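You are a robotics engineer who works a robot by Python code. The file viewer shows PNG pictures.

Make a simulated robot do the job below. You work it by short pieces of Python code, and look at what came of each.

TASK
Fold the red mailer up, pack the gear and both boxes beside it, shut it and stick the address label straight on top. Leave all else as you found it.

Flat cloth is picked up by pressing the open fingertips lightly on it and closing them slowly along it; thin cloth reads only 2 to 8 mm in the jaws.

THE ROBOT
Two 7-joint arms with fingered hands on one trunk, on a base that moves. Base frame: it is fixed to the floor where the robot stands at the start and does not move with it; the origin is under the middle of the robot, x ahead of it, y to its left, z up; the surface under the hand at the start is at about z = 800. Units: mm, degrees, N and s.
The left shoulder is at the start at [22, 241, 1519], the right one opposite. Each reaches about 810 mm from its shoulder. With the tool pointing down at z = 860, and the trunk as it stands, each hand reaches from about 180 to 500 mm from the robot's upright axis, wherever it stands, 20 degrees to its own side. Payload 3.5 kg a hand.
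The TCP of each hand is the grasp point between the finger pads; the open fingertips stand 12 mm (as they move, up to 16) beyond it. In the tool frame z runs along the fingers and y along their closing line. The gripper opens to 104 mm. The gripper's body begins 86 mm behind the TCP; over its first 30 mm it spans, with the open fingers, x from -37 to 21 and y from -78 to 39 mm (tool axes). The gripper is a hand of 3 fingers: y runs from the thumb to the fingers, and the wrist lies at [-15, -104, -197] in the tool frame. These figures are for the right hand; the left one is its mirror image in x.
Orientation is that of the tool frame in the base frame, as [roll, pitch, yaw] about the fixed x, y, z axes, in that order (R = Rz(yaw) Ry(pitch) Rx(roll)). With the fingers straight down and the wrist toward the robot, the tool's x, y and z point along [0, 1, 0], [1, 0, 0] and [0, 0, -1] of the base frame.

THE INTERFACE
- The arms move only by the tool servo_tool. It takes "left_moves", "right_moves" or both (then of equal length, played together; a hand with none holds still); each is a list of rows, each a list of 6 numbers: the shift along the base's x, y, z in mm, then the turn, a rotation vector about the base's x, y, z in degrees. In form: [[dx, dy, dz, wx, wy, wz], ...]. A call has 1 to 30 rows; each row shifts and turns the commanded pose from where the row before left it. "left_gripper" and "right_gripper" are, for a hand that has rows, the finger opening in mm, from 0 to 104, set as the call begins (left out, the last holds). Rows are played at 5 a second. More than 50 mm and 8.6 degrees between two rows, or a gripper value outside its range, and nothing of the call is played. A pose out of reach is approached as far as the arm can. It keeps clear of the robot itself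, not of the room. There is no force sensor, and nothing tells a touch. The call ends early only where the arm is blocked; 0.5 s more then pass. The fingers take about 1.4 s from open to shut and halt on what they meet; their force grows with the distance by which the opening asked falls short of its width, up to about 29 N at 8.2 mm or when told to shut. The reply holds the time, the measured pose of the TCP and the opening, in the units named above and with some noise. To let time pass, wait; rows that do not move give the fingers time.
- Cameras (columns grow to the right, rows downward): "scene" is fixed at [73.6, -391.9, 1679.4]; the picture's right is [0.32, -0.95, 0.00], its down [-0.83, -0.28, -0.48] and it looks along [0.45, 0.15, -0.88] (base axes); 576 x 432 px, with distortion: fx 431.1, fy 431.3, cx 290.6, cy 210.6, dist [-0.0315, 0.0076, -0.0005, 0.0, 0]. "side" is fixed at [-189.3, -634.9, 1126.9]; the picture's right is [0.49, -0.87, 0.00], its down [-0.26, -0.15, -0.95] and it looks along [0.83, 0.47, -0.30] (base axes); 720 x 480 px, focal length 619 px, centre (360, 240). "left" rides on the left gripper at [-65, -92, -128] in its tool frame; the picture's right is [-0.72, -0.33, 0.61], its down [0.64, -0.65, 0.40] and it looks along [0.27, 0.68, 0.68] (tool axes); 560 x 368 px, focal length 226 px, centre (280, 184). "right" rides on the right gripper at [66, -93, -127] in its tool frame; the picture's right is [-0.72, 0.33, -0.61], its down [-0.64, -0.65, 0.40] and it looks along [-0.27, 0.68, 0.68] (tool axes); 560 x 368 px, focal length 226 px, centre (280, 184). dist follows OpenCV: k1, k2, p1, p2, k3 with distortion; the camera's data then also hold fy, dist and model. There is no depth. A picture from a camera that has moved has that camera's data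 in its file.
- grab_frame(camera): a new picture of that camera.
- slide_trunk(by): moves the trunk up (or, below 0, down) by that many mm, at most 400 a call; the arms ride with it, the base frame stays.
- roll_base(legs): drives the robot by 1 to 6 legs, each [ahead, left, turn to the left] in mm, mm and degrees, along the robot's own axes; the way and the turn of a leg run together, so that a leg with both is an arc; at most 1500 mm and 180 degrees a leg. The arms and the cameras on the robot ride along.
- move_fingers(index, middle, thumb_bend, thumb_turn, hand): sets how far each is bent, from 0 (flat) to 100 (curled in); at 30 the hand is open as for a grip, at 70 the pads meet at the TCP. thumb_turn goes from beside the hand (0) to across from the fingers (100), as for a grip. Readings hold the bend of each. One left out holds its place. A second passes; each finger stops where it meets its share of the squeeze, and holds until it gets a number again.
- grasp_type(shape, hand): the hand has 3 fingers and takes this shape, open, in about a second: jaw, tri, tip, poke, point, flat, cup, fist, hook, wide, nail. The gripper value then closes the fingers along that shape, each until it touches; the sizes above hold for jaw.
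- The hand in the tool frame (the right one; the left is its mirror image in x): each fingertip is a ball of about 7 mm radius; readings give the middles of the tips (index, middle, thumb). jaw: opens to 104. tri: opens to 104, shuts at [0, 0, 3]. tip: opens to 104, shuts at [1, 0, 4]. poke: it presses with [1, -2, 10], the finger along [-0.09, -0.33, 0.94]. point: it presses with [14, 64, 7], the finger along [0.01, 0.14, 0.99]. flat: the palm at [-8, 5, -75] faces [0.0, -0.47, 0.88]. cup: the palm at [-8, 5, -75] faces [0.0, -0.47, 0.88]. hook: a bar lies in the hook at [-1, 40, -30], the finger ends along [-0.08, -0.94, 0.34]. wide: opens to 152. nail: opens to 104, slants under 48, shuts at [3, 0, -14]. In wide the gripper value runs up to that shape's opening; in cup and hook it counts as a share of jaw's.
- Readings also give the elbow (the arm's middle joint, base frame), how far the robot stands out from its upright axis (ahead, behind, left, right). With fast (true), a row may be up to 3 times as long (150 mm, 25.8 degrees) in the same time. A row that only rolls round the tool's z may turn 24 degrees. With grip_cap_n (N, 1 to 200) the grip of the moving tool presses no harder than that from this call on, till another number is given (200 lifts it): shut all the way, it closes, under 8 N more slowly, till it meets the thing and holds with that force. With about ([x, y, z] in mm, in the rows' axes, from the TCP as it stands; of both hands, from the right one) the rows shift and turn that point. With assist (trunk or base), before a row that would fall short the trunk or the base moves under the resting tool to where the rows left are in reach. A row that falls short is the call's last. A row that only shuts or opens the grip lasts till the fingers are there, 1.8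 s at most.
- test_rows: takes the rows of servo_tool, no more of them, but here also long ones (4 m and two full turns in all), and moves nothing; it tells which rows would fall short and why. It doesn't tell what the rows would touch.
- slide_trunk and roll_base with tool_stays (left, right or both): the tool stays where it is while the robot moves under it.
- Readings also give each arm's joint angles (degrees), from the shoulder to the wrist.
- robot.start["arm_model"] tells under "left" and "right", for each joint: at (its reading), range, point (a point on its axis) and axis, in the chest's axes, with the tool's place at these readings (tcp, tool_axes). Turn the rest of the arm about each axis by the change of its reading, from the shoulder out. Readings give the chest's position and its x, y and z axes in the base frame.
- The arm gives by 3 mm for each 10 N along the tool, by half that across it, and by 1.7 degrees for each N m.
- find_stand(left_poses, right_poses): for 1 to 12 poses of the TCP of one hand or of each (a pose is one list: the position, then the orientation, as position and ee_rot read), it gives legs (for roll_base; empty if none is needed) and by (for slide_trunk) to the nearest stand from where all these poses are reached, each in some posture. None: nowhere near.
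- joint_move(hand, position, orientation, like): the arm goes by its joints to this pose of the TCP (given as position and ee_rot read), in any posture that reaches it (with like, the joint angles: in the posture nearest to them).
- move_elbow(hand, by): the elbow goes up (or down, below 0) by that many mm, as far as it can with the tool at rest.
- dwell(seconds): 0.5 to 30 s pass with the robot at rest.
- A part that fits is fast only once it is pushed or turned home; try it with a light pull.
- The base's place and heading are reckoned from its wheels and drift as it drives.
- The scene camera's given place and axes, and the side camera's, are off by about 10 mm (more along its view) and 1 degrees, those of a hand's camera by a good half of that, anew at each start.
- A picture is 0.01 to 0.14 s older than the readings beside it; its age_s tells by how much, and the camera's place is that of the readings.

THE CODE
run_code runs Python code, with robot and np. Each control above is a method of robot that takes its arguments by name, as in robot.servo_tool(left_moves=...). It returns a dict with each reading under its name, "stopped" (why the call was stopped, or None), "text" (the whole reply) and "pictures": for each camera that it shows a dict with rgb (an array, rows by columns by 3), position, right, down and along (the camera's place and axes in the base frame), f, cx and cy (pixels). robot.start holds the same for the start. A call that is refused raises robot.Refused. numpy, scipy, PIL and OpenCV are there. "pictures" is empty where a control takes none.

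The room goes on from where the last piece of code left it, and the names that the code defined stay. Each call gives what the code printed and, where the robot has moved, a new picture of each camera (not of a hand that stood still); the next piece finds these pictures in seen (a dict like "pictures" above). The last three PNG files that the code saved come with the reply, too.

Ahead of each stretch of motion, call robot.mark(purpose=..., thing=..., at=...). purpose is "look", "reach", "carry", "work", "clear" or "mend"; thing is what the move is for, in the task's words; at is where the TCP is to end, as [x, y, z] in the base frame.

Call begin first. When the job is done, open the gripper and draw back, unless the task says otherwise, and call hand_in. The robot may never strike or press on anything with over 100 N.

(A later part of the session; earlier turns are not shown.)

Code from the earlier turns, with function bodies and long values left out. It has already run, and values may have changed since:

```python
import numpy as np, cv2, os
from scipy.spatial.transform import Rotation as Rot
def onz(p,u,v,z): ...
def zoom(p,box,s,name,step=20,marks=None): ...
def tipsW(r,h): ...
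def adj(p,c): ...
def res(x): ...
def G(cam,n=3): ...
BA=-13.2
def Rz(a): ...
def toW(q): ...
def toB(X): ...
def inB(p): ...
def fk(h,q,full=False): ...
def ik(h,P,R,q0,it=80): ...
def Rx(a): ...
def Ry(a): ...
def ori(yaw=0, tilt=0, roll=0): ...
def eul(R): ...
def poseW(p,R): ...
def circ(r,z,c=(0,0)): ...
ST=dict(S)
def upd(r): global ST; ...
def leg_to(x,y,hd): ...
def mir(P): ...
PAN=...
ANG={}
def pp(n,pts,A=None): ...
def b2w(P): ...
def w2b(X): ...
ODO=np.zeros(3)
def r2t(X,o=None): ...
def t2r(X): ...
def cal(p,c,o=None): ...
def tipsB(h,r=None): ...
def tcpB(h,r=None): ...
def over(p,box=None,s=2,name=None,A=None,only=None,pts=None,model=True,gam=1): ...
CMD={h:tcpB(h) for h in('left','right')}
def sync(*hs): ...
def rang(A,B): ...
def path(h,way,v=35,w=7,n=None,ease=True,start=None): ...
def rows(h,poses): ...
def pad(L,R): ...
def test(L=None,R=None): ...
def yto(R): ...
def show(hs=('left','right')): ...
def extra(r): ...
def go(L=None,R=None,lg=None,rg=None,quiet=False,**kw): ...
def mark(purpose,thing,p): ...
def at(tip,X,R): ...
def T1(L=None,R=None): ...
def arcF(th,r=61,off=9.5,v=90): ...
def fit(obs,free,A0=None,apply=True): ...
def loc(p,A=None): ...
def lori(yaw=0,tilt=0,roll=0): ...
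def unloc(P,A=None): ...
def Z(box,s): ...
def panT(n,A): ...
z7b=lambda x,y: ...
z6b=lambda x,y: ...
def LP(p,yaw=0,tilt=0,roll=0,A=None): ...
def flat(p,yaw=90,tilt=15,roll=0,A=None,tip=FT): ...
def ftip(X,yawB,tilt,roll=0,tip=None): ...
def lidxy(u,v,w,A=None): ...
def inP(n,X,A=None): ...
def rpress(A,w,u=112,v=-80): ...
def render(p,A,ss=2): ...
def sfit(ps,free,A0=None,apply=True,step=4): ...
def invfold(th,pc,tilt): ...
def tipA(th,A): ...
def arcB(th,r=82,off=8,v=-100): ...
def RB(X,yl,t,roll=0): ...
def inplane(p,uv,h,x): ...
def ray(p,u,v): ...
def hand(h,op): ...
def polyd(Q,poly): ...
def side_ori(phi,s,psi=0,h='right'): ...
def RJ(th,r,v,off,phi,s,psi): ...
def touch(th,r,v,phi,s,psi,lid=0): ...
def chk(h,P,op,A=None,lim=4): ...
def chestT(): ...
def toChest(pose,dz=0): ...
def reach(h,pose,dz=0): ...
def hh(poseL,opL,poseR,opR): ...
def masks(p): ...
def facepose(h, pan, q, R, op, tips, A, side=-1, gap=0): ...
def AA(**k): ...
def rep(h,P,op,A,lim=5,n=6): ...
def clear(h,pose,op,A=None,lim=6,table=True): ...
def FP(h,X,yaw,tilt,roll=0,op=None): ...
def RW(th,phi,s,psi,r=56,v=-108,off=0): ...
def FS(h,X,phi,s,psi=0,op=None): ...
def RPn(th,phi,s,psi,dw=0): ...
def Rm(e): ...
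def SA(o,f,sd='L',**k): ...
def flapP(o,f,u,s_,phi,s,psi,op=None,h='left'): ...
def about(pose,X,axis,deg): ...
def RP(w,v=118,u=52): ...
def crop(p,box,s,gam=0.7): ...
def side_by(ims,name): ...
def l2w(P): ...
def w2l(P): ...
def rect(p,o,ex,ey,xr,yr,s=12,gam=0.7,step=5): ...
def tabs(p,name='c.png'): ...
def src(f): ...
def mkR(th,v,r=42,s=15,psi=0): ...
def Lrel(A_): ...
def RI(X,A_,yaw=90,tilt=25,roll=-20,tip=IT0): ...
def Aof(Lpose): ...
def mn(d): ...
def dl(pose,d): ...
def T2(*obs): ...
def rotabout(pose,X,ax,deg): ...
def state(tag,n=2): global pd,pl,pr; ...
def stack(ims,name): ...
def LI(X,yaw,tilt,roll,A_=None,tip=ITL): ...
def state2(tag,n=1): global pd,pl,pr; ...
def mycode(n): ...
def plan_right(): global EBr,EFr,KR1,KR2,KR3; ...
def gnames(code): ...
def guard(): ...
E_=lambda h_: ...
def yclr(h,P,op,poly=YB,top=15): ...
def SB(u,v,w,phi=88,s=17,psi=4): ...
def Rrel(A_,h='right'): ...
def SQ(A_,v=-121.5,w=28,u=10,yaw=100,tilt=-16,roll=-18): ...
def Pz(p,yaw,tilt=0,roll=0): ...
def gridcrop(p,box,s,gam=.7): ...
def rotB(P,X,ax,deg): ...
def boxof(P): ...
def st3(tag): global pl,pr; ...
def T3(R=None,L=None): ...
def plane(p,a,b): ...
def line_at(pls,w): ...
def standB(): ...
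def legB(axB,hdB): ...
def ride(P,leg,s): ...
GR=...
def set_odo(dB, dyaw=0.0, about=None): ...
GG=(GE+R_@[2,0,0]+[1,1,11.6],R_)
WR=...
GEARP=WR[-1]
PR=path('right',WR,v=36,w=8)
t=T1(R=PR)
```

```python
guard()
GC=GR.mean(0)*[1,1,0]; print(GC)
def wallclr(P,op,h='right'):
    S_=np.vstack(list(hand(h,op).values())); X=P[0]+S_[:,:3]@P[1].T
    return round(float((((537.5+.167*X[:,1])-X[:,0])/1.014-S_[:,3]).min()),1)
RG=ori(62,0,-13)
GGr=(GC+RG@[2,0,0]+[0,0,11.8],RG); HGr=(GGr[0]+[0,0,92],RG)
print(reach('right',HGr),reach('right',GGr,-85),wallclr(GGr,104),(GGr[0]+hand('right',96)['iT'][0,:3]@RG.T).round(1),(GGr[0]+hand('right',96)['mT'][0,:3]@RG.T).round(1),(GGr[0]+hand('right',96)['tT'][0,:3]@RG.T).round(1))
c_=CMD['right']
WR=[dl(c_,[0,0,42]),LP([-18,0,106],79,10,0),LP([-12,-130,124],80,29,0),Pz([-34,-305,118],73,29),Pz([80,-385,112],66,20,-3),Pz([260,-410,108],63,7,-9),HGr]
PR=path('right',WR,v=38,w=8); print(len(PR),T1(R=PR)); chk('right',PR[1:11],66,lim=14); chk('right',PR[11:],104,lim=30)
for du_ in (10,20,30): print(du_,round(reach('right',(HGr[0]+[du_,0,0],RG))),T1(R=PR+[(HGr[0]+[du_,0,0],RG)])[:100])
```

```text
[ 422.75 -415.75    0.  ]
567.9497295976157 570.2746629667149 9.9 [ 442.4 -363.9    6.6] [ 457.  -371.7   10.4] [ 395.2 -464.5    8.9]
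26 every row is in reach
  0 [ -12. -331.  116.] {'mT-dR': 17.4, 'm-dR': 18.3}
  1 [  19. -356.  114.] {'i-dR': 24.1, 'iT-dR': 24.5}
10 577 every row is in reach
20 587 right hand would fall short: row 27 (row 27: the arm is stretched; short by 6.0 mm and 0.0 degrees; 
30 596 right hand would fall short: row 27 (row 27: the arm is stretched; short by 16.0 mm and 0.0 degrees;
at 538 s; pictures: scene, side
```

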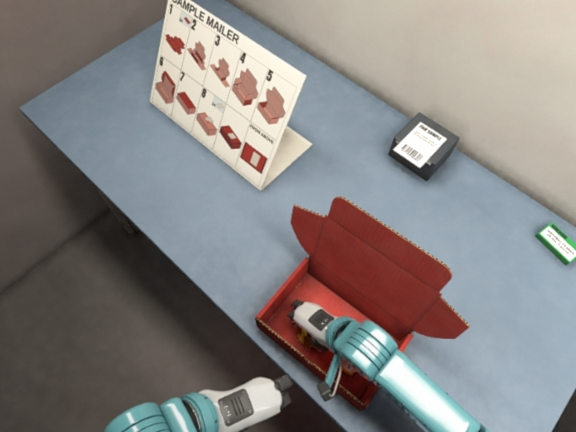

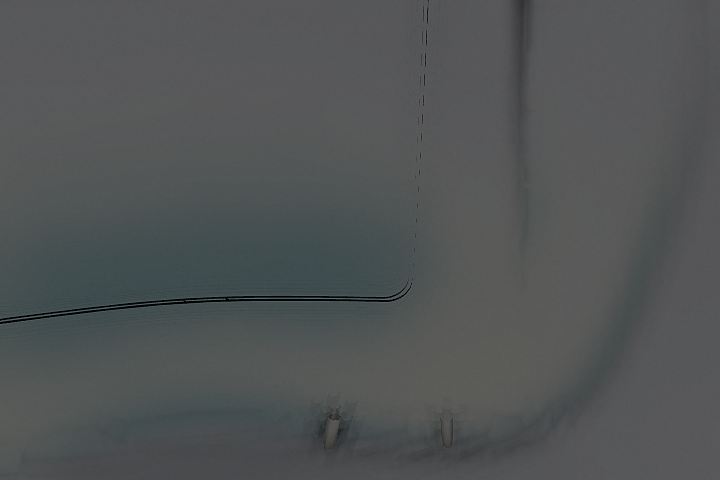

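```python
guard()
RG=ori(64,0,-13); GGr=(GC+RG@[5,0,0]+[0,0,10.9],RG); HGr=(GGr[0]+[0,0,90],RG); print(wallclr(GGr,104),reach('right',HGr),GGr[0])
WR=[dl(c_,[0,0,42]),LP([-18,0,106],79,10,0),LP([-12,-130,124],80,29,0),Pz([-36,-310,118],73,29),Pz([80,-392,112],66,20,-3),Pz([260,-412,106],64,7,-9),HGr]
PR=path('right',WR,v=38,w=8); t=T1(R=PR); print(len(PR),t)
if 'every row' in t:
    mark('clear','gear',PR[4][0]); go(R=[dl(c_,[0,0,-1])],rg=66,quiet=True); go(R=PR[:5],quiet=True)
    mark('reach','green box',HGr[0]); go(R=PR[5:],rg=104)
    print('elbow',w2b(r2t(ST['right_elbow'])).round(0))
    pr=G('right',3); ps=G('scene',3); pl=G('left',2)
    over(pr,(120,130,400,368),4,'a.png',gam=.8,pts=list(GR),model=False); over(ps,(240,180,576,432),3,'b.png',gam=.8,model=False)
```

```text
14.6 569.4173646896123 [ 418.37 -413.61    9.78]
26 every row is in reach
right tcp [ 418.41 -414.7    98.7 ] ytr [ 64.08  -0.1  -13.  ] err [ 0.04 -1.09 -1.08] 0.12 open 96.0 q [28.9, 61.8, -9.7, 34.1, -87.5, 51.3, 105.2]
   tips [[438.3, -360.8, 94.1], [454.4, -366.5, 97.2], [392.5, -468.8, 97.2]] tool [[6.6, 57.2, 3.1], [-10.7, 59.1, 3.9], [0.0, -60.0, 1.6]] [31.0, 30.0, 34.0, 97.0]
chest [-388.02 -285.24  486.  ] pitch 3.2 t 546.3
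elbow [  75. -509.  360.]
at 549 s; pictures: scene, right, side, a.png, b.png
```

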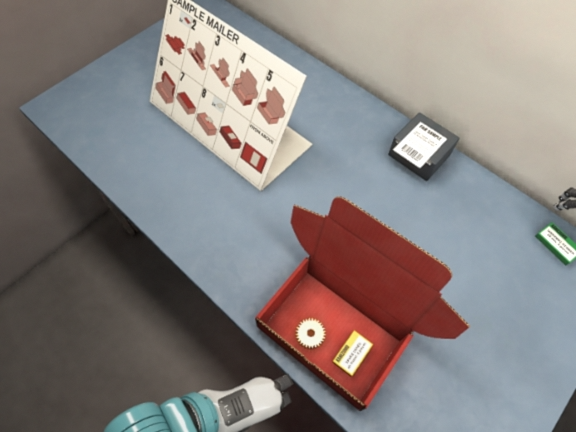

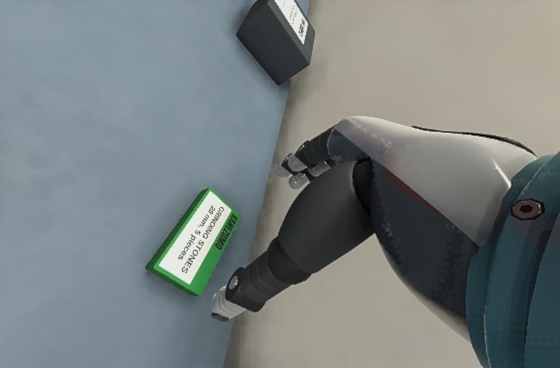

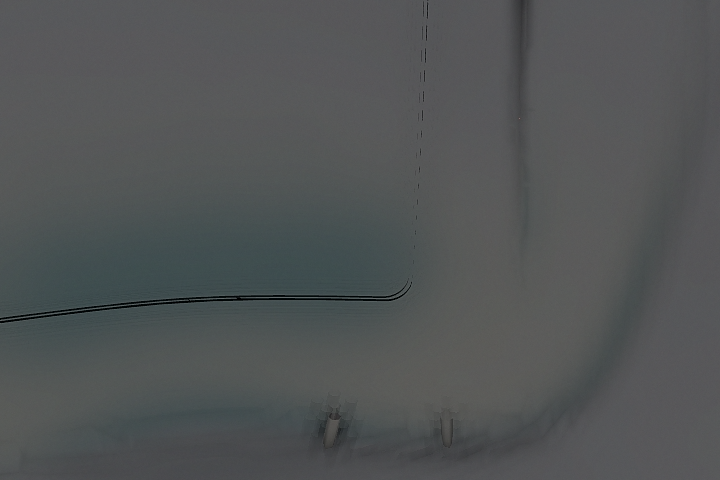

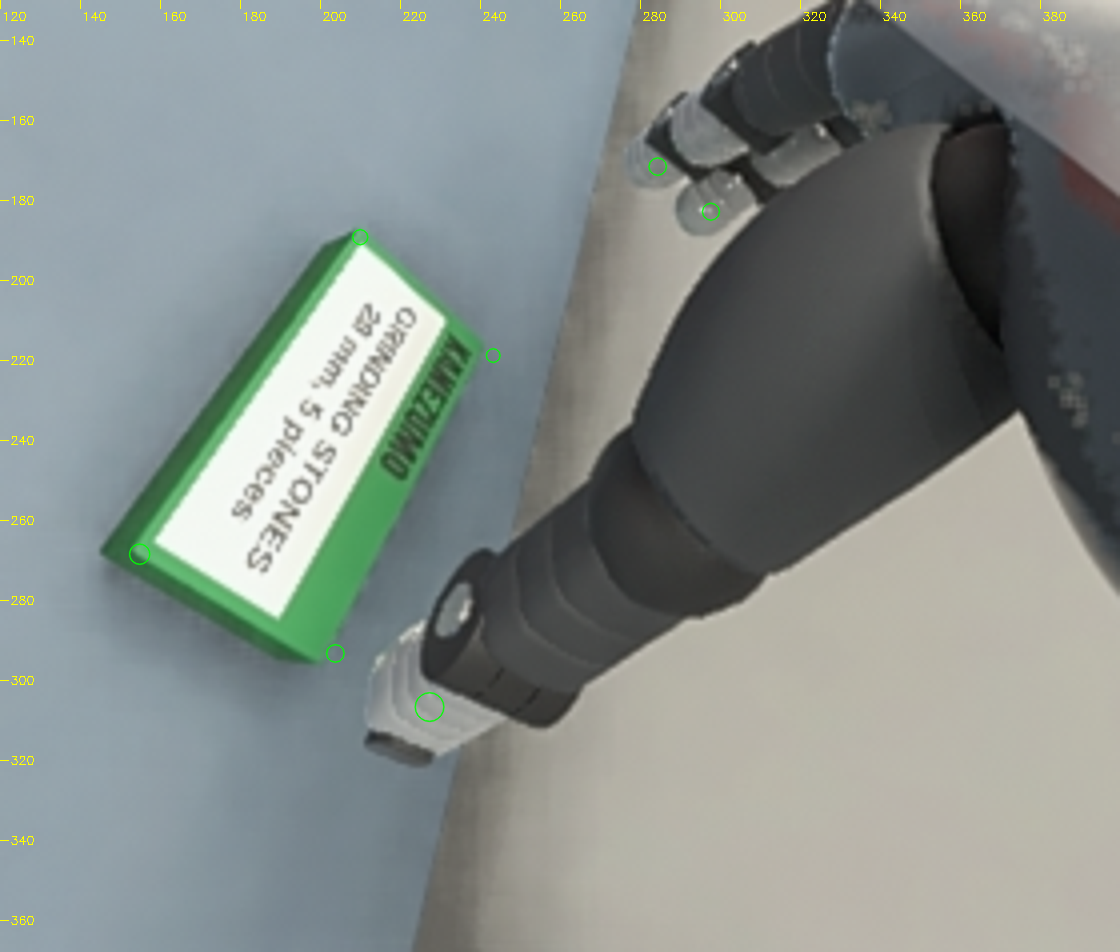

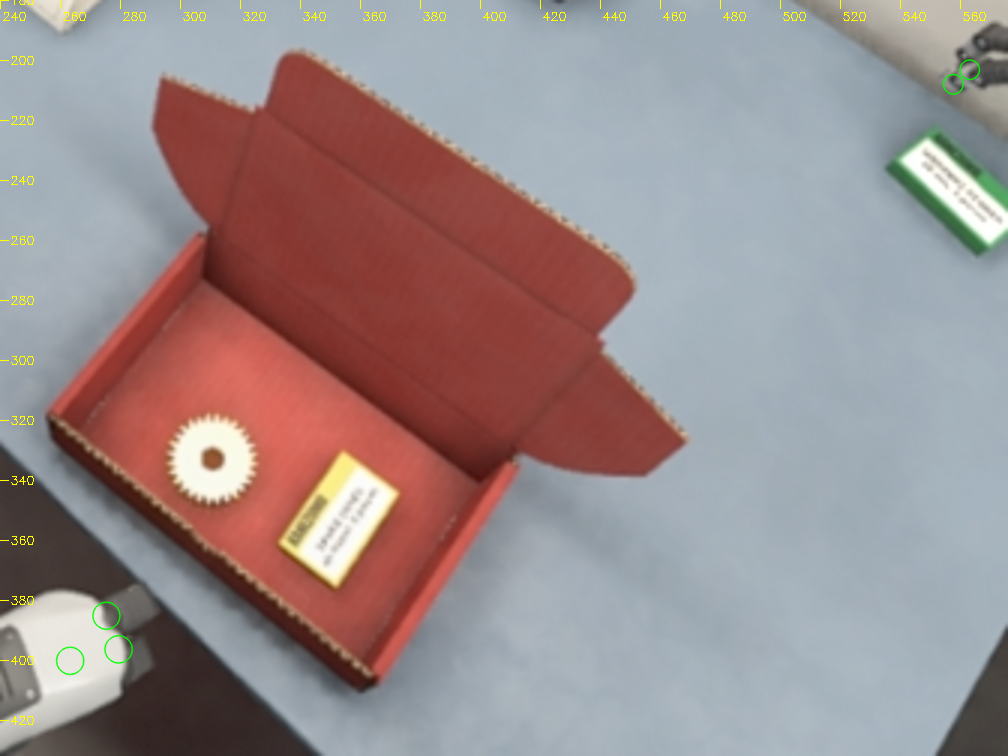

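```python
guard()
b1=w2b(onz(pr,145,268,800)); b2=w2b(onz(pr,200.5,191,800)); b3=w2b(onz(pr,191,295,800)); print(b1.round(1),b2.round(1),b3.round(1))
for h_ in (10,12,14,16,18):
    T_=np.array([w2b(onz(pr,*uv,801+h_)) for uv in [(154.5,267),(210,188),(240.5,216.5),(201,295.5)]])
    print(h_,T_[:,:2].round(1).tolist(),np.linalg.norm(T_[0]-T_[1]).round(1),np.linalg.norm(T_[0]-T_[3]).round(1))
print([w2b(onz(pr,*uv,800)).round(0) for uv in [(278,130),(247,262),(224,366)]])
print(ST['right_opening'],ST['right_fingertips'])
r_=robot.grab_frame(camera='right'); print({k:v for k,v in r_.items() if 'right' in k})
```

```text
[ 379.4 -447.7   -1. ] [ 411.8 -366.    -1. ] [ 425.3 -466.1   -1. ]
10 [[382.3, -446.9], [415.9, -363.8], [461.2, -382.7], [428.9, -466.0]] 89.6 50.4
12 [[381.5, -447.0], [414.8, -364.7], [459.7, -383.5], [427.7, -465.9]] 88.8 49.9
14 [[380.7, -447.1], [413.7, -365.7], [458.1, -384.2], [426.4, -465.9]] 87.9 49.4
16 [[379.9, -447.3], [412.6, -366.6], [456.6, -385.0], [425.2, -465.8]] 87.0 48.9
18 [[379.1, -447.4], [411.5, -367.6], [455.0, -385.8], [423.9, -465.8]] 86.1 48.4
[array([ 525., -209.,   -1.]), array([ 488., -429.,   -1.]), array([ 474., -525.,   -1.])]
96.0 [[6.6, 57.2, 3.1], [-10.7, 59.1, 3.9], [0.0, -60.0, 1.6]]
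{}
at 551 s; pictures: none, as the robot has not moved
```

```python
guard()
GC=np.array([418.6,-416.2,0]); RG=ori(66,0,-12)
GGr=(GC+RG@[3,0,0]+[0,1,12.6],RG); print(GGr[0])
mark('reach','green box',GGr[0])
def trunk(by):
    c0=np.array(ST['chest position']); m0={h:tcpB(h) for h in CMD}
    r=upd(robot.slide_trunk(by=by)); extra(r)
    if r['stopped']: print('STOPPED',r['stopped'])
    for h in CMD:
        d=tcpB(h)[0]-m0[h][0]; print(h,'moved',d.round(1))
        if np.linalg.norm(d-[0,0,by])<4: CMD[h]=(CMD[h][0]+[0,0,by],CMD[h][1])
        else: CMD[h]=tcpB(h)
    print('chest',(np.array(ST['chest position'])-c0).round(1),ST['trunk travel left (down, up)'])
    return r
trunk(-72)
pr=G('right',2); over(pr,(120,130,400,368),4,'a.png',gam=.8,model=False)
PR=path('right',[GGr],n=2); print(T1(R=PR),reach('right',GGr)); show()
```

```text
[ 415.92 -414.01   11.98]
left moved [ -0.1  -0.8 -72.8]
right moved [  0.2   0.4 -69.7]
chest [ 11.9  11.9 -70.7] [-309.0, 445.0]
every row is in reach 572.6437373820496
left tcp [-214.48  -58.82  104.5 ] ytr [-33.42  15.04   5.07] err [-0.81 -0.5  -0.9 ] 0.1 open 9.0 q [15.5, 21.3, -35.5, 133.4, -129.5, 77.2, 149.8]
   tips [[-206.9, -70.1, 103.6], [-196.9, -55.9, 104.5], [-224.7, -52.0, 97.9]] tool [[-5.6, 11.9, 3.6], [11.8, 12.6, 4.4], [-0.2, -13.6, 3.2]] [66.0, 66.0, 66.0, 100.0]
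right tcp [ 418.63 -414.34   29.  ] ytr [ 64.06  -0.19 -13.  ] err [ 0.26 -0.73  1.22] 0.2 open 96.0 q [24.9, 70.1, -24.4, 41.6, -67.5, 43.9, 106.3]
   tips [[438.5, -360.4, 24.3], [454.6, -366.1, 27.4], [392.7, -468.5, 27.6]] tool [[6.6, 57.2, 3.1], [-10.7, 59.1, 3.9], [0.0, -60.0, 1.6]] [31.0, 30.0, 34.0, 97.0]
chest [-379.15 -270.94  415.3 ] pitch 5.4 t 552.9
at 554 s; pictures: scene, right, left, side, a.png
```

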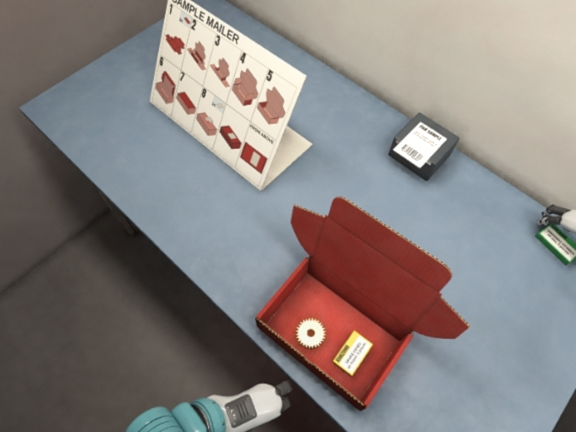

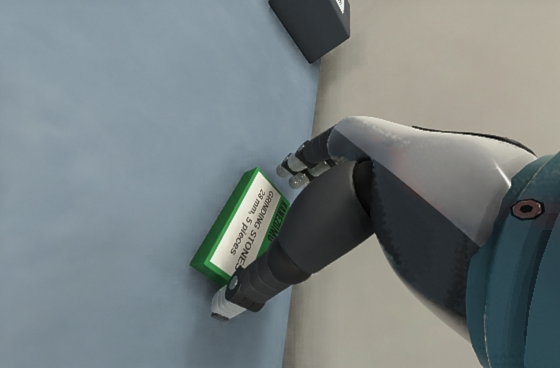

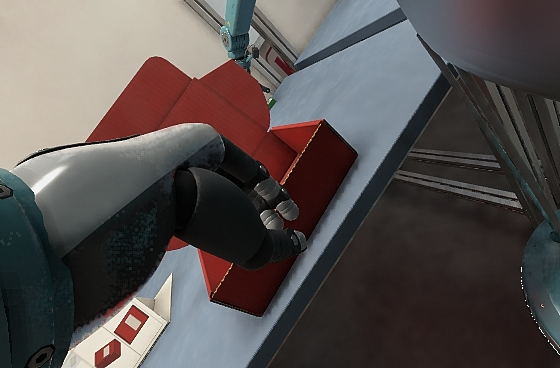

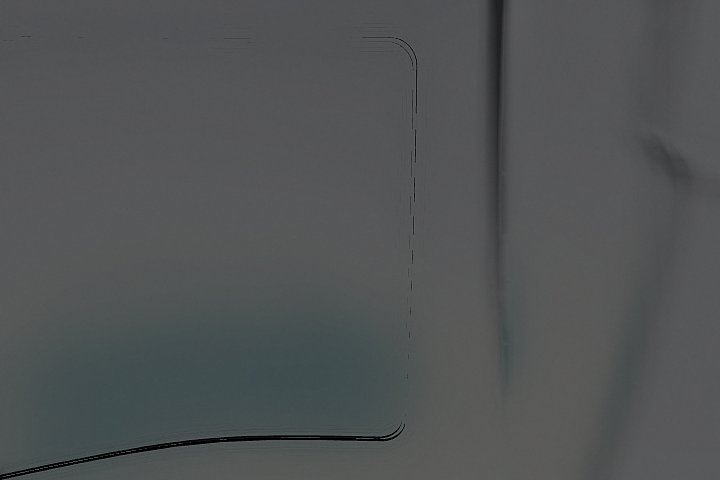

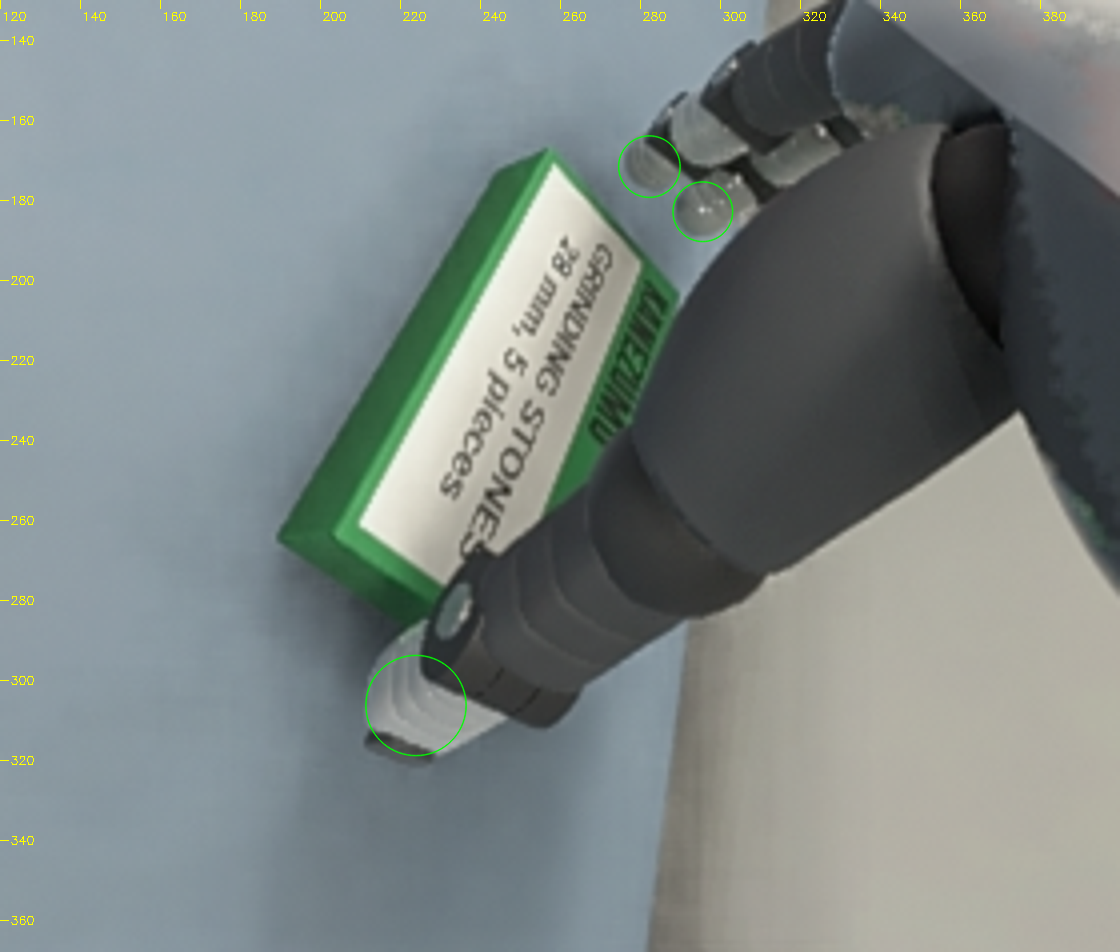

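```python
guard()
GGr=(GGr[0]+[0,0,-.5],GGr[1])
go(R=path('right',[GGr],n=3),quiet=True)
go(R=[GGr],rg=0,grip_cap_n=18)
pr=G('right',1); over(pr,(120,130,400,368),3,'a.png',gam=.8,model=False)
tt=np.array(ST['right_fingertips']); wid=tt[:2,1].mean()-tt[2,1]-14; print('width',wid)
if 78<wid<94:
    mark('carry','green box',GGr[0]+[0,0,115]); trunk(115); show(['right'])
    pr=G('right',2); over(pr,(120,130,400,368),3,'b.png',gam=.8,model=False)
```

```text
right tcp [ 416.28 -414.38   10.3 ] ytr [ 65.92   0.1  -12.1 ] err [ 0.36 -0.38 -1.18] 0.16 open 84.9 q [29.1, 66.2, -24.1, 34.3, -67.5, 47.3, 99.1]
   tips [[431.9, -367.0, 5.1], [447.3, -373.9, 9.4], [395.8, -460.5, 6.7]] tool [[6.0, 49.6, 4.1], [-11.3, 49.6, 3.4], [0.6, -50.5, 3.5]] [38.0, 37.0, 37.0, 98.0]
chest [-379.  -270.7  415.2] pitch 5.4 t 559.2
width 86.1
left moved [ -0.4   0.  113.8]
right moved [ -1.   -0.3 113.9]
chest [-18.5 -18.2 112.9] [-424.0, 330.0]
right tcp [ 415.23 -414.73  124.2 ] ytr [ 66.08  -0.1  -11.9 ] err [-0.69 -0.72 -2.28] 0.16 open 85.0 q [45.8, 59.4, -40.0, 14.7, -64.1, 51.2, 89.7]
   tips [[430.7, -367.4, 118.9], [446.1, -374.2, 123.1], [394.9, -461.0, 120.7]] tool [[6.0, 49.6, 4.1], [-11.3, 49.6, 3.4], [0.6, -50.5, 3.5]] [38.0, 37.0, 37.0, 98.0]
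chest [-392.85 -292.64  528.1 ] pitch 2.2 t 561.2
at 561 s; pictures: scene, right, left, side, a.png, b.png
```

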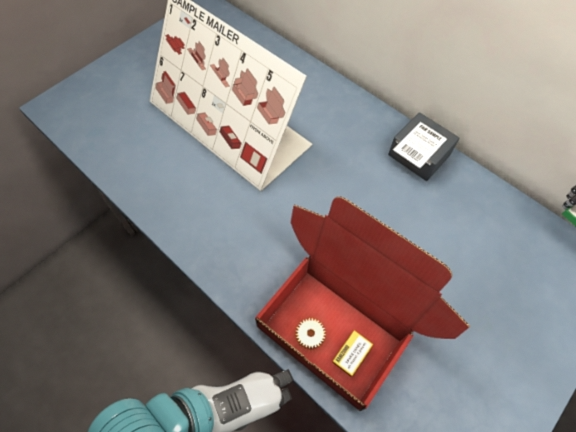

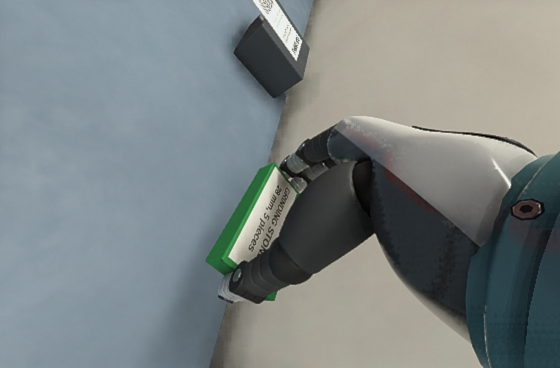

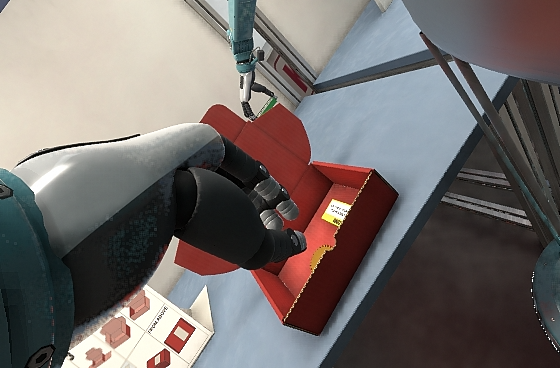

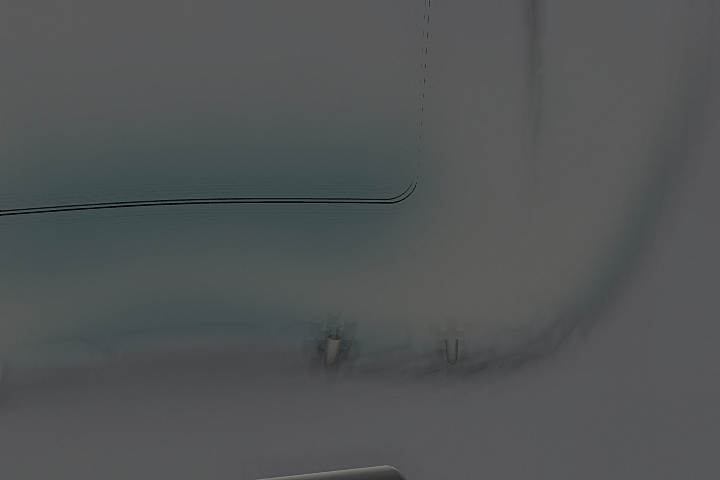

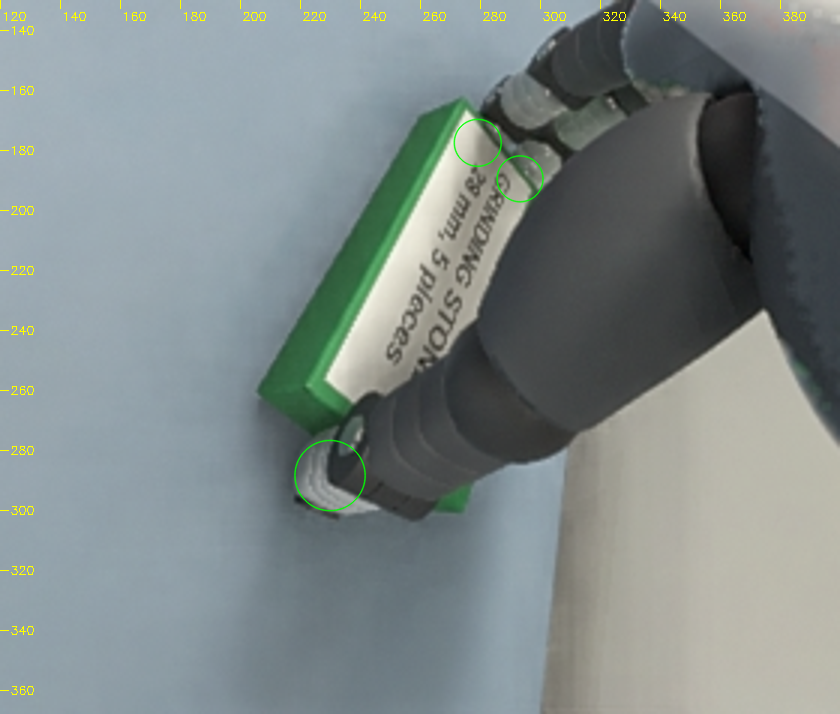

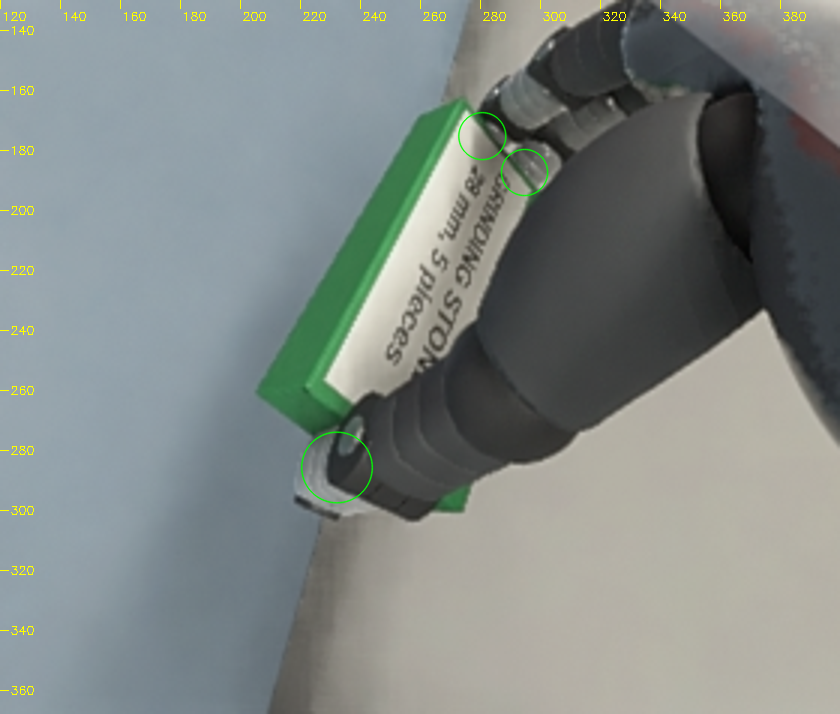

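```python
guard()
ps=G('scene',2)
print('gear',w2l(onz(ps,310.7,333,801+15)).round(1),'yellow',[w2l(onz(ps,*uv,801+18)).round(0) for uv in [(354.7,330.3),(373,344),(352,375.7),(333,361)]])
GP=LP([41,38,14.6],89,0,-12)
WR=[Pz([260,-412,112],66,5,-12),Pz([85,-398,112],70,13,-10),Pz([-36,-335,120],76,19,-8),LP([-6,-140,128],84,19,-8),LP([28,5,108],88,5,-11),LP([40,37,58],89,0,-12),GP]
PR=path('right',WR,v=38,w=8)
print([round(reach('right',p_)) for p_ in PR]); print(min(hh(tcpB('left'),10,p_,90)[1] for p_ in PR)); chk('right',PR[3:-2],87,lim=14); print(clear('right',GP,98,lim=12))
t=T1(R=PR); print(len(PR),t)
if 'every row' in t:
    mark('carry','green box',GP[0]); go(R=PR)
    print('elbow',w2b(r2t(ST['right_elbow'])).round(0),unloc(tipsB('right')).round(1))
    pr=G('right',2); over(pr,None,1.8,'a.png',gam=.6)
```

```text
gear [-23.3  33.5  15. ] yellow [array([ 35., -33.,  18.]), array([ 35., -77.,  18.]), array([-40., -78.,  18.]), array([-40., -34.,  18.])]
[562, 542, 519, 496, 471, 445, 421, 397, 374, 353, 335, 315, 297, 284, 274, 264, 262, 266, 280, 303, 329, 353, 384, 412, 428, 445]
98.7
{'iT-base': 1.3, 'tT-base': 3.5, 'iT-table': 3.9, 'mT-base': 4.8, 'tT-table': 6.1, 'mT-table': 7.4, 'i-base': 7.8, 't-base': 9.1, 'i-table': 10.4, 'm-base': 11.4, 't-table': 11.7, 'i-iL': 11.9}
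26 right hand would fall short: row 20, 21, 22, 23, 24 (row 20: joint 5 at its end (1 is at the shoulder); short by 6.0 mm and 1.0 degrees; another posture of the arm reaches the last pose; with assist the robot looks for a place from which the rows are in reach)
at 561 s; pictures: scene, side
```

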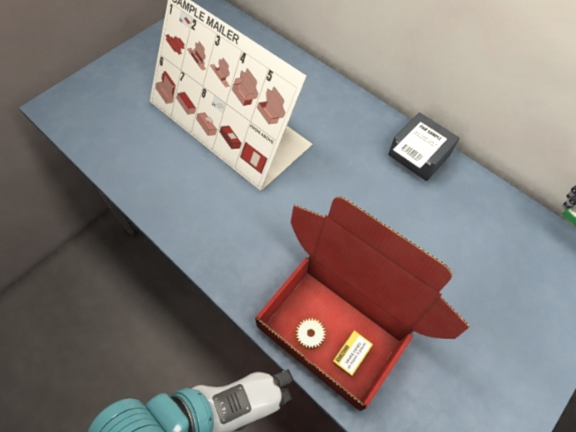

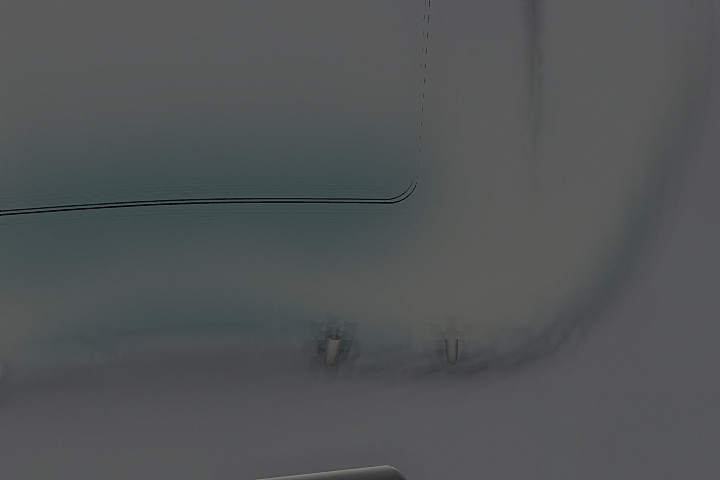

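```python
guard()
q_=ST['right_joint angles']; P_,R_,pts_,axs_=fk('right',q_,True); print('axis7 in tool',(R_.T@axs_[6]).round(2))
c0,Rc=chestT(); Mb=Rz(ODO[2]-BA)@Rc; print('forearm',(Mb@axs_[4]).round(2),'hand',(Mb@axs_[6]).round(2))
tail=[LP([-6,-140,128],84,19,-8),LP([28,5,108],88,5,-11),LP([40,37,58],89,0,-12),GP]
cands={}
for nm,mid in {
 'a':[Pz([260,-412,112],64,7,-9),Pz([80,-392,112],66,20,-3),Pz([-36,-330,120],73,29)],
 'b':[Pz([300,-412,118],55,18,-18),Pz([120,-400,115],55,28,-15),Pz([-36,-330,120],70,24,-6)],
 'c':[Pz([310,-412,118],45,18,-18),Pz([130,-400,115],40,28,-15),Pz([-36,-330,120],62,24,-6)],
 'd':[Pz([310,-412,118],45,25,-22),Pz([150,-400,115],30,40,-15),Pz([-36,-330,120],60,26,-6)],
 'e':[Pz([310,-412,118],55,15,-30),Pz([150,-400,115],55,30,-35),Pz([-36,-330,120],70,24,-12)],
 'f':[Pz([310,-412,118],50,20,-12),Pz([150,-400,115],35,35,0),Pz([-36,-330,120],60,26,0)]}.items():
    PR=path('right',mid+tail,v=38,w=8)
    if len(PR)>30: PR=path('right',mid+tail,n=30)
    cands[nm]=PR; print(nm,len(PR),T1(R=PR)[:120])
```

```text
axis7 in tool [-0.   0.6  0.8]
forearm [ 0.94 -0.01 -0.33] hand [ 0.4   0.48 -0.78]
a 26 every row is in reach
b 26 right hand would fall short: row 20, 21, 22, 23, 24 (row 20: the arm would meet the robot's body; short by 7.0 mm and 1.
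c 27 every row is in reach
d 28 every row is in reach
e 27 every row is in reach
f 27 every row is in reach
at 561 s; pictures: scene, side
```

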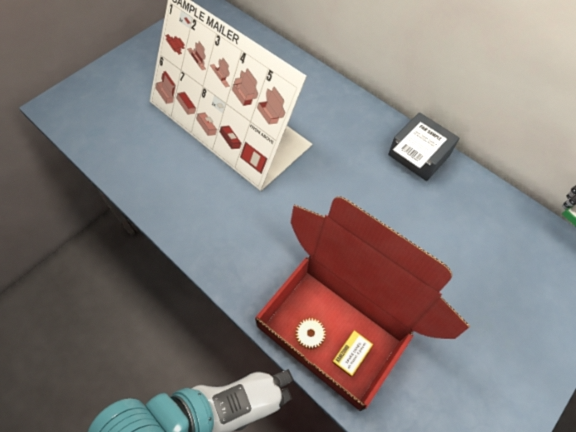

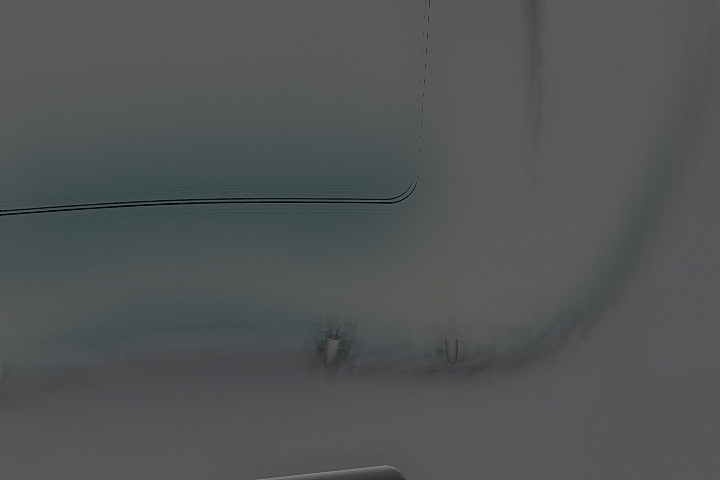

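```python
guard()
PR=cands['a']; chk('right',PR[3:-2],87,lim=16)
k_=[i for i,p_ in enumerate(PR) if unloc(p_[0])[1]>-150][0]; print(k_,unloc(PR[k_][0]).round(0))
mark('carry','green box',GP[0]); go(R=PR[:k_+1])
el=unloc(w2b(r2t(ST['right_elbow']))); print('elbow local',el.round(0))
t=T1(R=PR[k_+1:]); print(t)
if 'every row' in t and ST['right_joint angles'][5]<0 and el[0]<60 and ST['right_opening']>75:
    go(R=PR[k_+1:])
    print('elbow',unloc(w2b(r2t(ST['right_elbow']))).round(0),unloc(tipsB('right')).round(1))
pr=G('right',2); over(pr,None,1.8,'a.png',gam=.6)
```

```text
17 [  -6. -116.  127.]
right tcp [ -60.61 -197.65  126.1 ] ytr [79.72 16.53 -8.45] err [-2.71 -0.53 -1.36] 0.31 open 84.9 q [2.5, 67.3, -62.5, 136.7, 149.4, 49.4, -109.2]
   tips [[-57.1, -148.5, 135.5], [-40.6, -152.5, 138.6], [-69.2, -244.3, 108.3]] tool [[6.0, 49.6, 4.1], [-11.3, 49.6, 3.4], [0.6, -50.5, 3.5]] [38.0, 37.0, 37.0, 98.0]
chest [-393.24 -292.73  528.  ] pitch 2.2 t 566.1
elbow local [ 118. -484.  388.]
right hand would fall short: row 2, 3, 4, 5, 6 (row 2: joint 5 at its end (1 is at the shoulder); short by 6.0 mm and 1.0 degrees; another posture of the arm reaches the last pose; with assist the robot looks for a place from which the rows are in reach)
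at 566 s; pictures: scene, right, side, a.png
```

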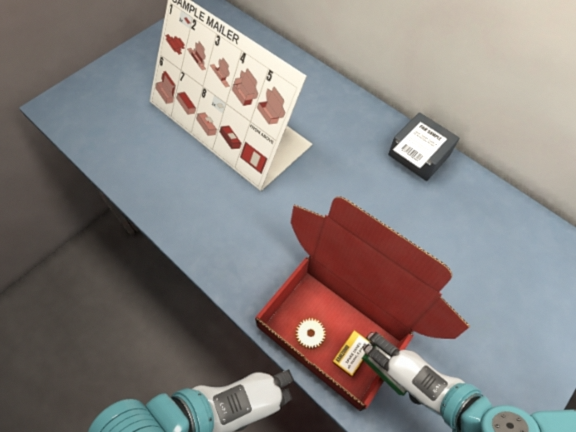

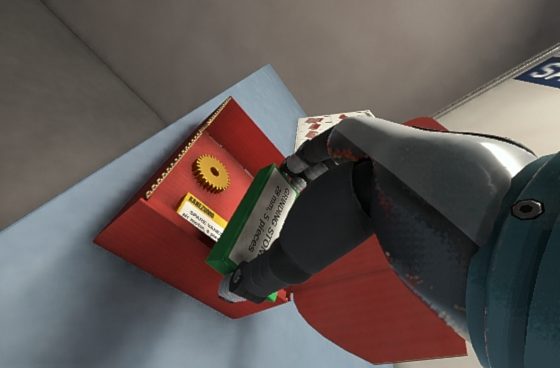

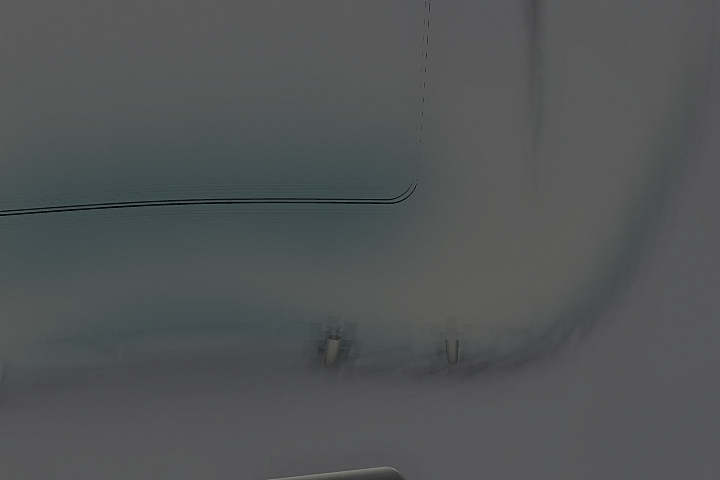

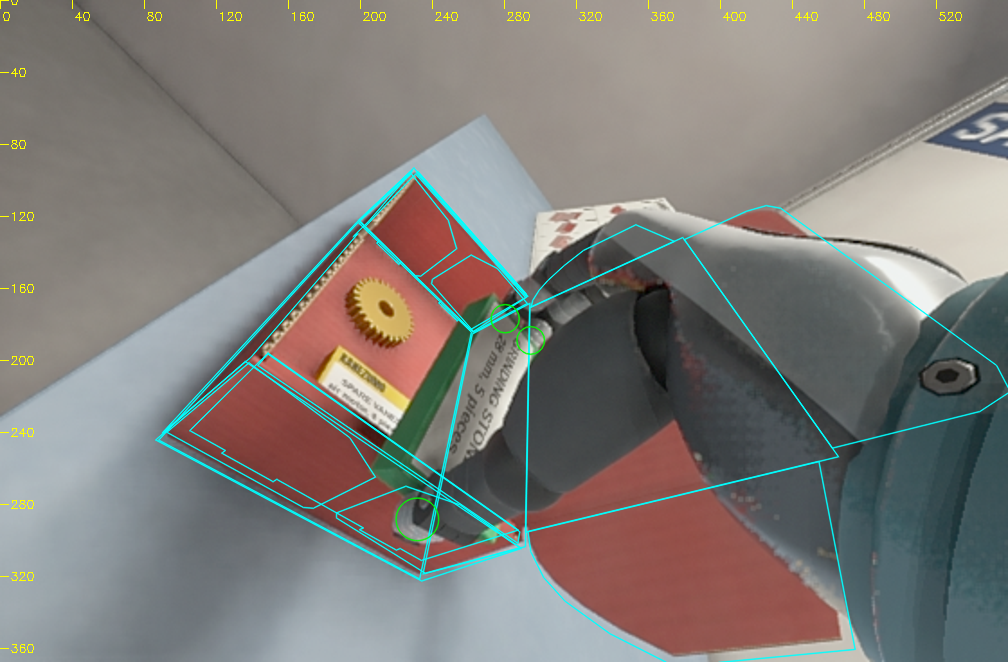

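```python
guard()
def fkB(h,q):
    P_,R_,pts_,axs_=fk(h,q,True); c0,Rc=chestT()
    tob=lambda X: w2b(r2t(c0+Rc@X))
    return (tob(P_),Rz(ODO[2]-BA)@Rc@R_),np.array([tob(p_) for p_ in pts_])
def ikB(h,P,q0):
    p_,R_=toChest(P); return ik(h,p_,R_,q0,200)
def armclr(pts,A=None,r=(52,48)):
    A=ANG if A is None else A; out={}
    for (a_,b_),r_,nm in (((pts[1],pts[3]),r[0],'up'),((pts[3],pts[5]),r[1],'fore')):
        X=a_+np.linspace(0,1,14)[:,None]*(b_-a_)
        for n in ('lid','tuck','dL','dR','F','oR','oL','B'):
            R_,t_=panT(n,A); q=(X-t_)@R_; out[nm+'-'+n]=round(float((np.hypot(polyd(q[:,:2],PAN[n][3]),q[:,2])-r_).min()))
    return min(out.items(),key=lambda kv:kv[1])
q0=np.array(ST['right_joint angles']); print((fkB('right',q0)[0][0]-tcpB('right')[0]).round(1))
for tgt in (LP([-5,-20,135],86,10,-8),LP([-25,-40,140],84,20,-8),LP([10,10,120],88,5,-10)):
    q1,e_=ikB('right',tgt,[5,18,-27,115,6,-55,9]); print('q1',q1.round(0),round(e_,1))
    for s in np.linspace(0,1,9):
        P_,pts_=fkB('right',q0+(q1-q0)*s)
        print('  ',round(s,2),unloc(P_[0]).round(0),list(clear('right',P_,87,lim=80,table=False).items())[:1],armclr(pts_),round(hh(tcpB('left'),10,P_,87)[1]))
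```

```text
[ 1.7 -1.1 -1.6]
q1 [ -5.  28. -25. 129.   8. -62.   8.] 0.2
   0.0 [  -7. -118.  124.] [('tT-oR', 41.3)] ('fore-dR', 139) 151
   0.12 [-50. -52. 184.] [('tT-sR', 70.7)] ('fore-dR', 134) 84
   0.25 [-98. -23. 235.] [] ('fore-dR', 131) 31
   0.38 [-139.  -16.  260.] [] ('fore-dR', 128) -10
   0.5 [-164.  -16.  254.] [] ('fore-dR', 126) -19
   0.62 [-163.  -12.  226.] [] ('fore-dR', 124) -14
   0.75 [-132.   -6.  189.] [] ('fore-tuck', 120) -17
   0.88 [-76.  -5. 156.] [('tT-F', 54.9)] ('fore-tuck', 113) 41
   1.0 [ -5. -20. 135.] [('tT-iR', 59.1)] ('fore-tuck', 106) 107
q1 [-19.  27. -23. 133.  -4. -46.  12.] 0.1
   0.0 [  -7. -118.  124.] [('tT-oR', 41.3)] ('fore-dR', 139) 151
   0.12 [-49. -58. 183.] [('tT-sR', 67.6)] ('fore-dR', 139) 87
   0.25 [-95. -30. 235.] [] ('fore-dR', 141) 36
   0.38 [-135.  -23.  263.] [] ('fore-dR', 142) -3
   0.5 [-162.  -24.  263.] [] ('fore-dR', 143) -16
   0.62 [-167.  -22.  240.] [] ('fore-dR', 143) -13
   0.75 [-144.  -19.  204.] [] ('fore-dR', 143) -13
   0.88 [-94. -21. 167.] [('tT-F', 56.6)] ('fore-dR', 141) 27
   1.0 [-25. -40. 140.] [('tT-sR', 44.8)] ('fore-dR', 137) 99
q1 [  5.  25. -29. 120.  10. -67.   5.] 0.1
   0.0 [  -7. -118.  124.] [('tT-oR', 41.3)] ('fore-dR', 139) 151
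   0.12 [-46. -48. 181.] [('tT-sR', 69.4)] ('fore-dR', 128) 86
   0.25 [-92. -14. 228.] [] ('fore-dR', 121) 36
   0.38 [-131.   -3.  248.] [] ('fore-dR', 114) -1
   0.5 [-153.    2.  237.] [] ('fore-dR', 109) -12
   0.62 [-148.    9.  206.] [] ('fore-dR', 105) -11
   0.75 [-114.   18.  169.] [('tT-F', 59.8)] ('fore-tuck', 98) 4
   0.88 [-58.  22. 138.] [('tT-F', 51.6)] ('fore-tuck', 91) 59
   1.0 [ 10.  10. 120.] [('mT-lid', 61.5)] ('fore-tuck', 85) 88
at 566 s; pictures: none, as the robot has not moved
```

```python
guard()
from scipy.optimize import least_squares as lsq
def ikq(h,P,q0,fix):
    p_,R_=toChest(P); free=[i for i in range(7) if i not in fix]
    def f(x):
        q=np.array(q0,float); q[free]=x
        for k,v in fix.items(): q[k]=v
        p,R=fk(h,q); return np.r_[p-p_,200*Rot.from_matrix(R@R_.T).as_rotvec()]
    so=lsq(f,np.array(q0,float)[free]); q=np.array(q0,float); q[free]=so.x
    for k,v in fix.items(): q[k]=v
    return q,np.linalg.norm(so.fun)
for nm,P_ in (('mid',LP([28,5,108],88,5,-11)),('down',GP),('down r0',LP([41,38,14.6],89,0,-4)),('down y75',LP([36,38,14.6],75,0,-12))):
    for q5 in (150,158,170,186):
        q,e_=ikq('right',P_,[10,55,-55,110,q5,60,-130],{4:q5}); _,pts_=fkB('right',q)
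        print(nm,q.round(0),round(e_,1),unloc(pts_[3]).round(0),armclr(pts_))
for nm,way in {'direct':[LP([28,5,108],88,5,-11),LP([40,37,58],89,0,-12),GP],'slow':[LP([10,-40,122],84,10,-10),LP([34,20,100],86,3,-12),LP([40,37,58],87,0,-12),LP([41,38,14.6],87,0,-12)]}.items():
    for v_ in (30,18):
        P2=path('right',way,v=v_,w=8); print(nm,v_,len(P2),T1(R=P2)[:150])
```

```text
mid [ 107.  -18. -194.  114.  150.   56.   11.] 32.8 [-32. -62. 570.] ('fore-tuck', 27)
mid [ 105.  -24. -196.  116.  158.   59.   11.] 18.9 [-60. -54. 561.] ('fore-tuck', 45)
mid [ 107.   -8. -180.  118.  170.   57.  -17.] 0.0 [  8. -77. 572.] ('fore-tuck', 69)
mid [  65.   50. -107.  118.  186.   53. -111.] 0.0 [ 163. -307.  419.] ('fore-tuck', 53)
down [  88.  -25. -205.   87.  150.   41.   26.] 29.7 [-64. -55. 478.] ('fore-lid', 12)
down [  86.  -30. -210.   90.  158.   45.   25.] 17.8 [-90. -53. 469.] ('fore-lid', 25)
down [  65.  -47.  115.   92.  170.   51. -312.] 0.0 [-183.  -78.  410.] ('fore-lid', 45)
down [  69.   33. -123.   92.  186.   41.  -98.] 0.0 [ 132. -227.  406.] ('fore-tuck', 12)
down r0 [  90.  -14. -193.   88.  150.   42.   14.] 8.9 [-13. -68. 486.] ('fore-lid', 6)
down r0 [  92.   -3. -179.   90.  158.   38.   -9.] 0.0 [ 33. -89. 491.] ('fore-lid', 18)
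down r0 [  86.   19. -154.   90.  170.   31.  -50.] 0.0 [ 109. -157.  468.] ('fore-tuck', 6)
down r0 [  73.   33. -128.   90.  186.   30.  -91.] 0.0 [ 138. -225.  421.] ('fore-tuck', -4)
down y75 [  15.  -45.   37.   88.  150.   42. -233.] 26.7 [-245. -181.  310.] ('fore-lid', 91)
down y75 [  10.  -40.   30.   91.  158.   45. -233.] 14.6 [-239. -203.  292.] ('fore-lid', 84)
down y75 [   2.   -6.   -7.   92.  170.   54. -194.] 0.0 [-135. -309.  227.] ('fore-lid', 74)
down y75 [  47.   34.  -90.   92.  186.   57. -114.] 0.0 [ 105. -275.  335.] ('fore-tuck', 39)
direct 30 10 right hand would fall short: row 4, 5, 6, 7 (row 4: joint 3, 5 at its end (1 is at the shoulder); short by 23.0 mm and 2.0 degrees; another posture of
direct 18 16 right hand would fall short: row 6, 7, 8, 9, 10, 11, 12 (row 6: joint 3, 5 at its end (1 is at the shoulder); short by 18.0 mm and 2.0 degrees; anothe
slow 30 10 right hand would fall short: row 3, 4, 5, 6, 7 (row 3: joint 5 at its end (1 is at the shoulder); short by 7.0 mm and 1.0 degrees; another posture of 
slow 18 16 right hand would fall short: row 5, 6, 7, 8, 9, 10, 11 (row 5: joint 5 at its end (1 is at the shoulder); short by 5.0 mm and 0.0 degrees; another pos
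at 566 s; pictures: scene, side
```

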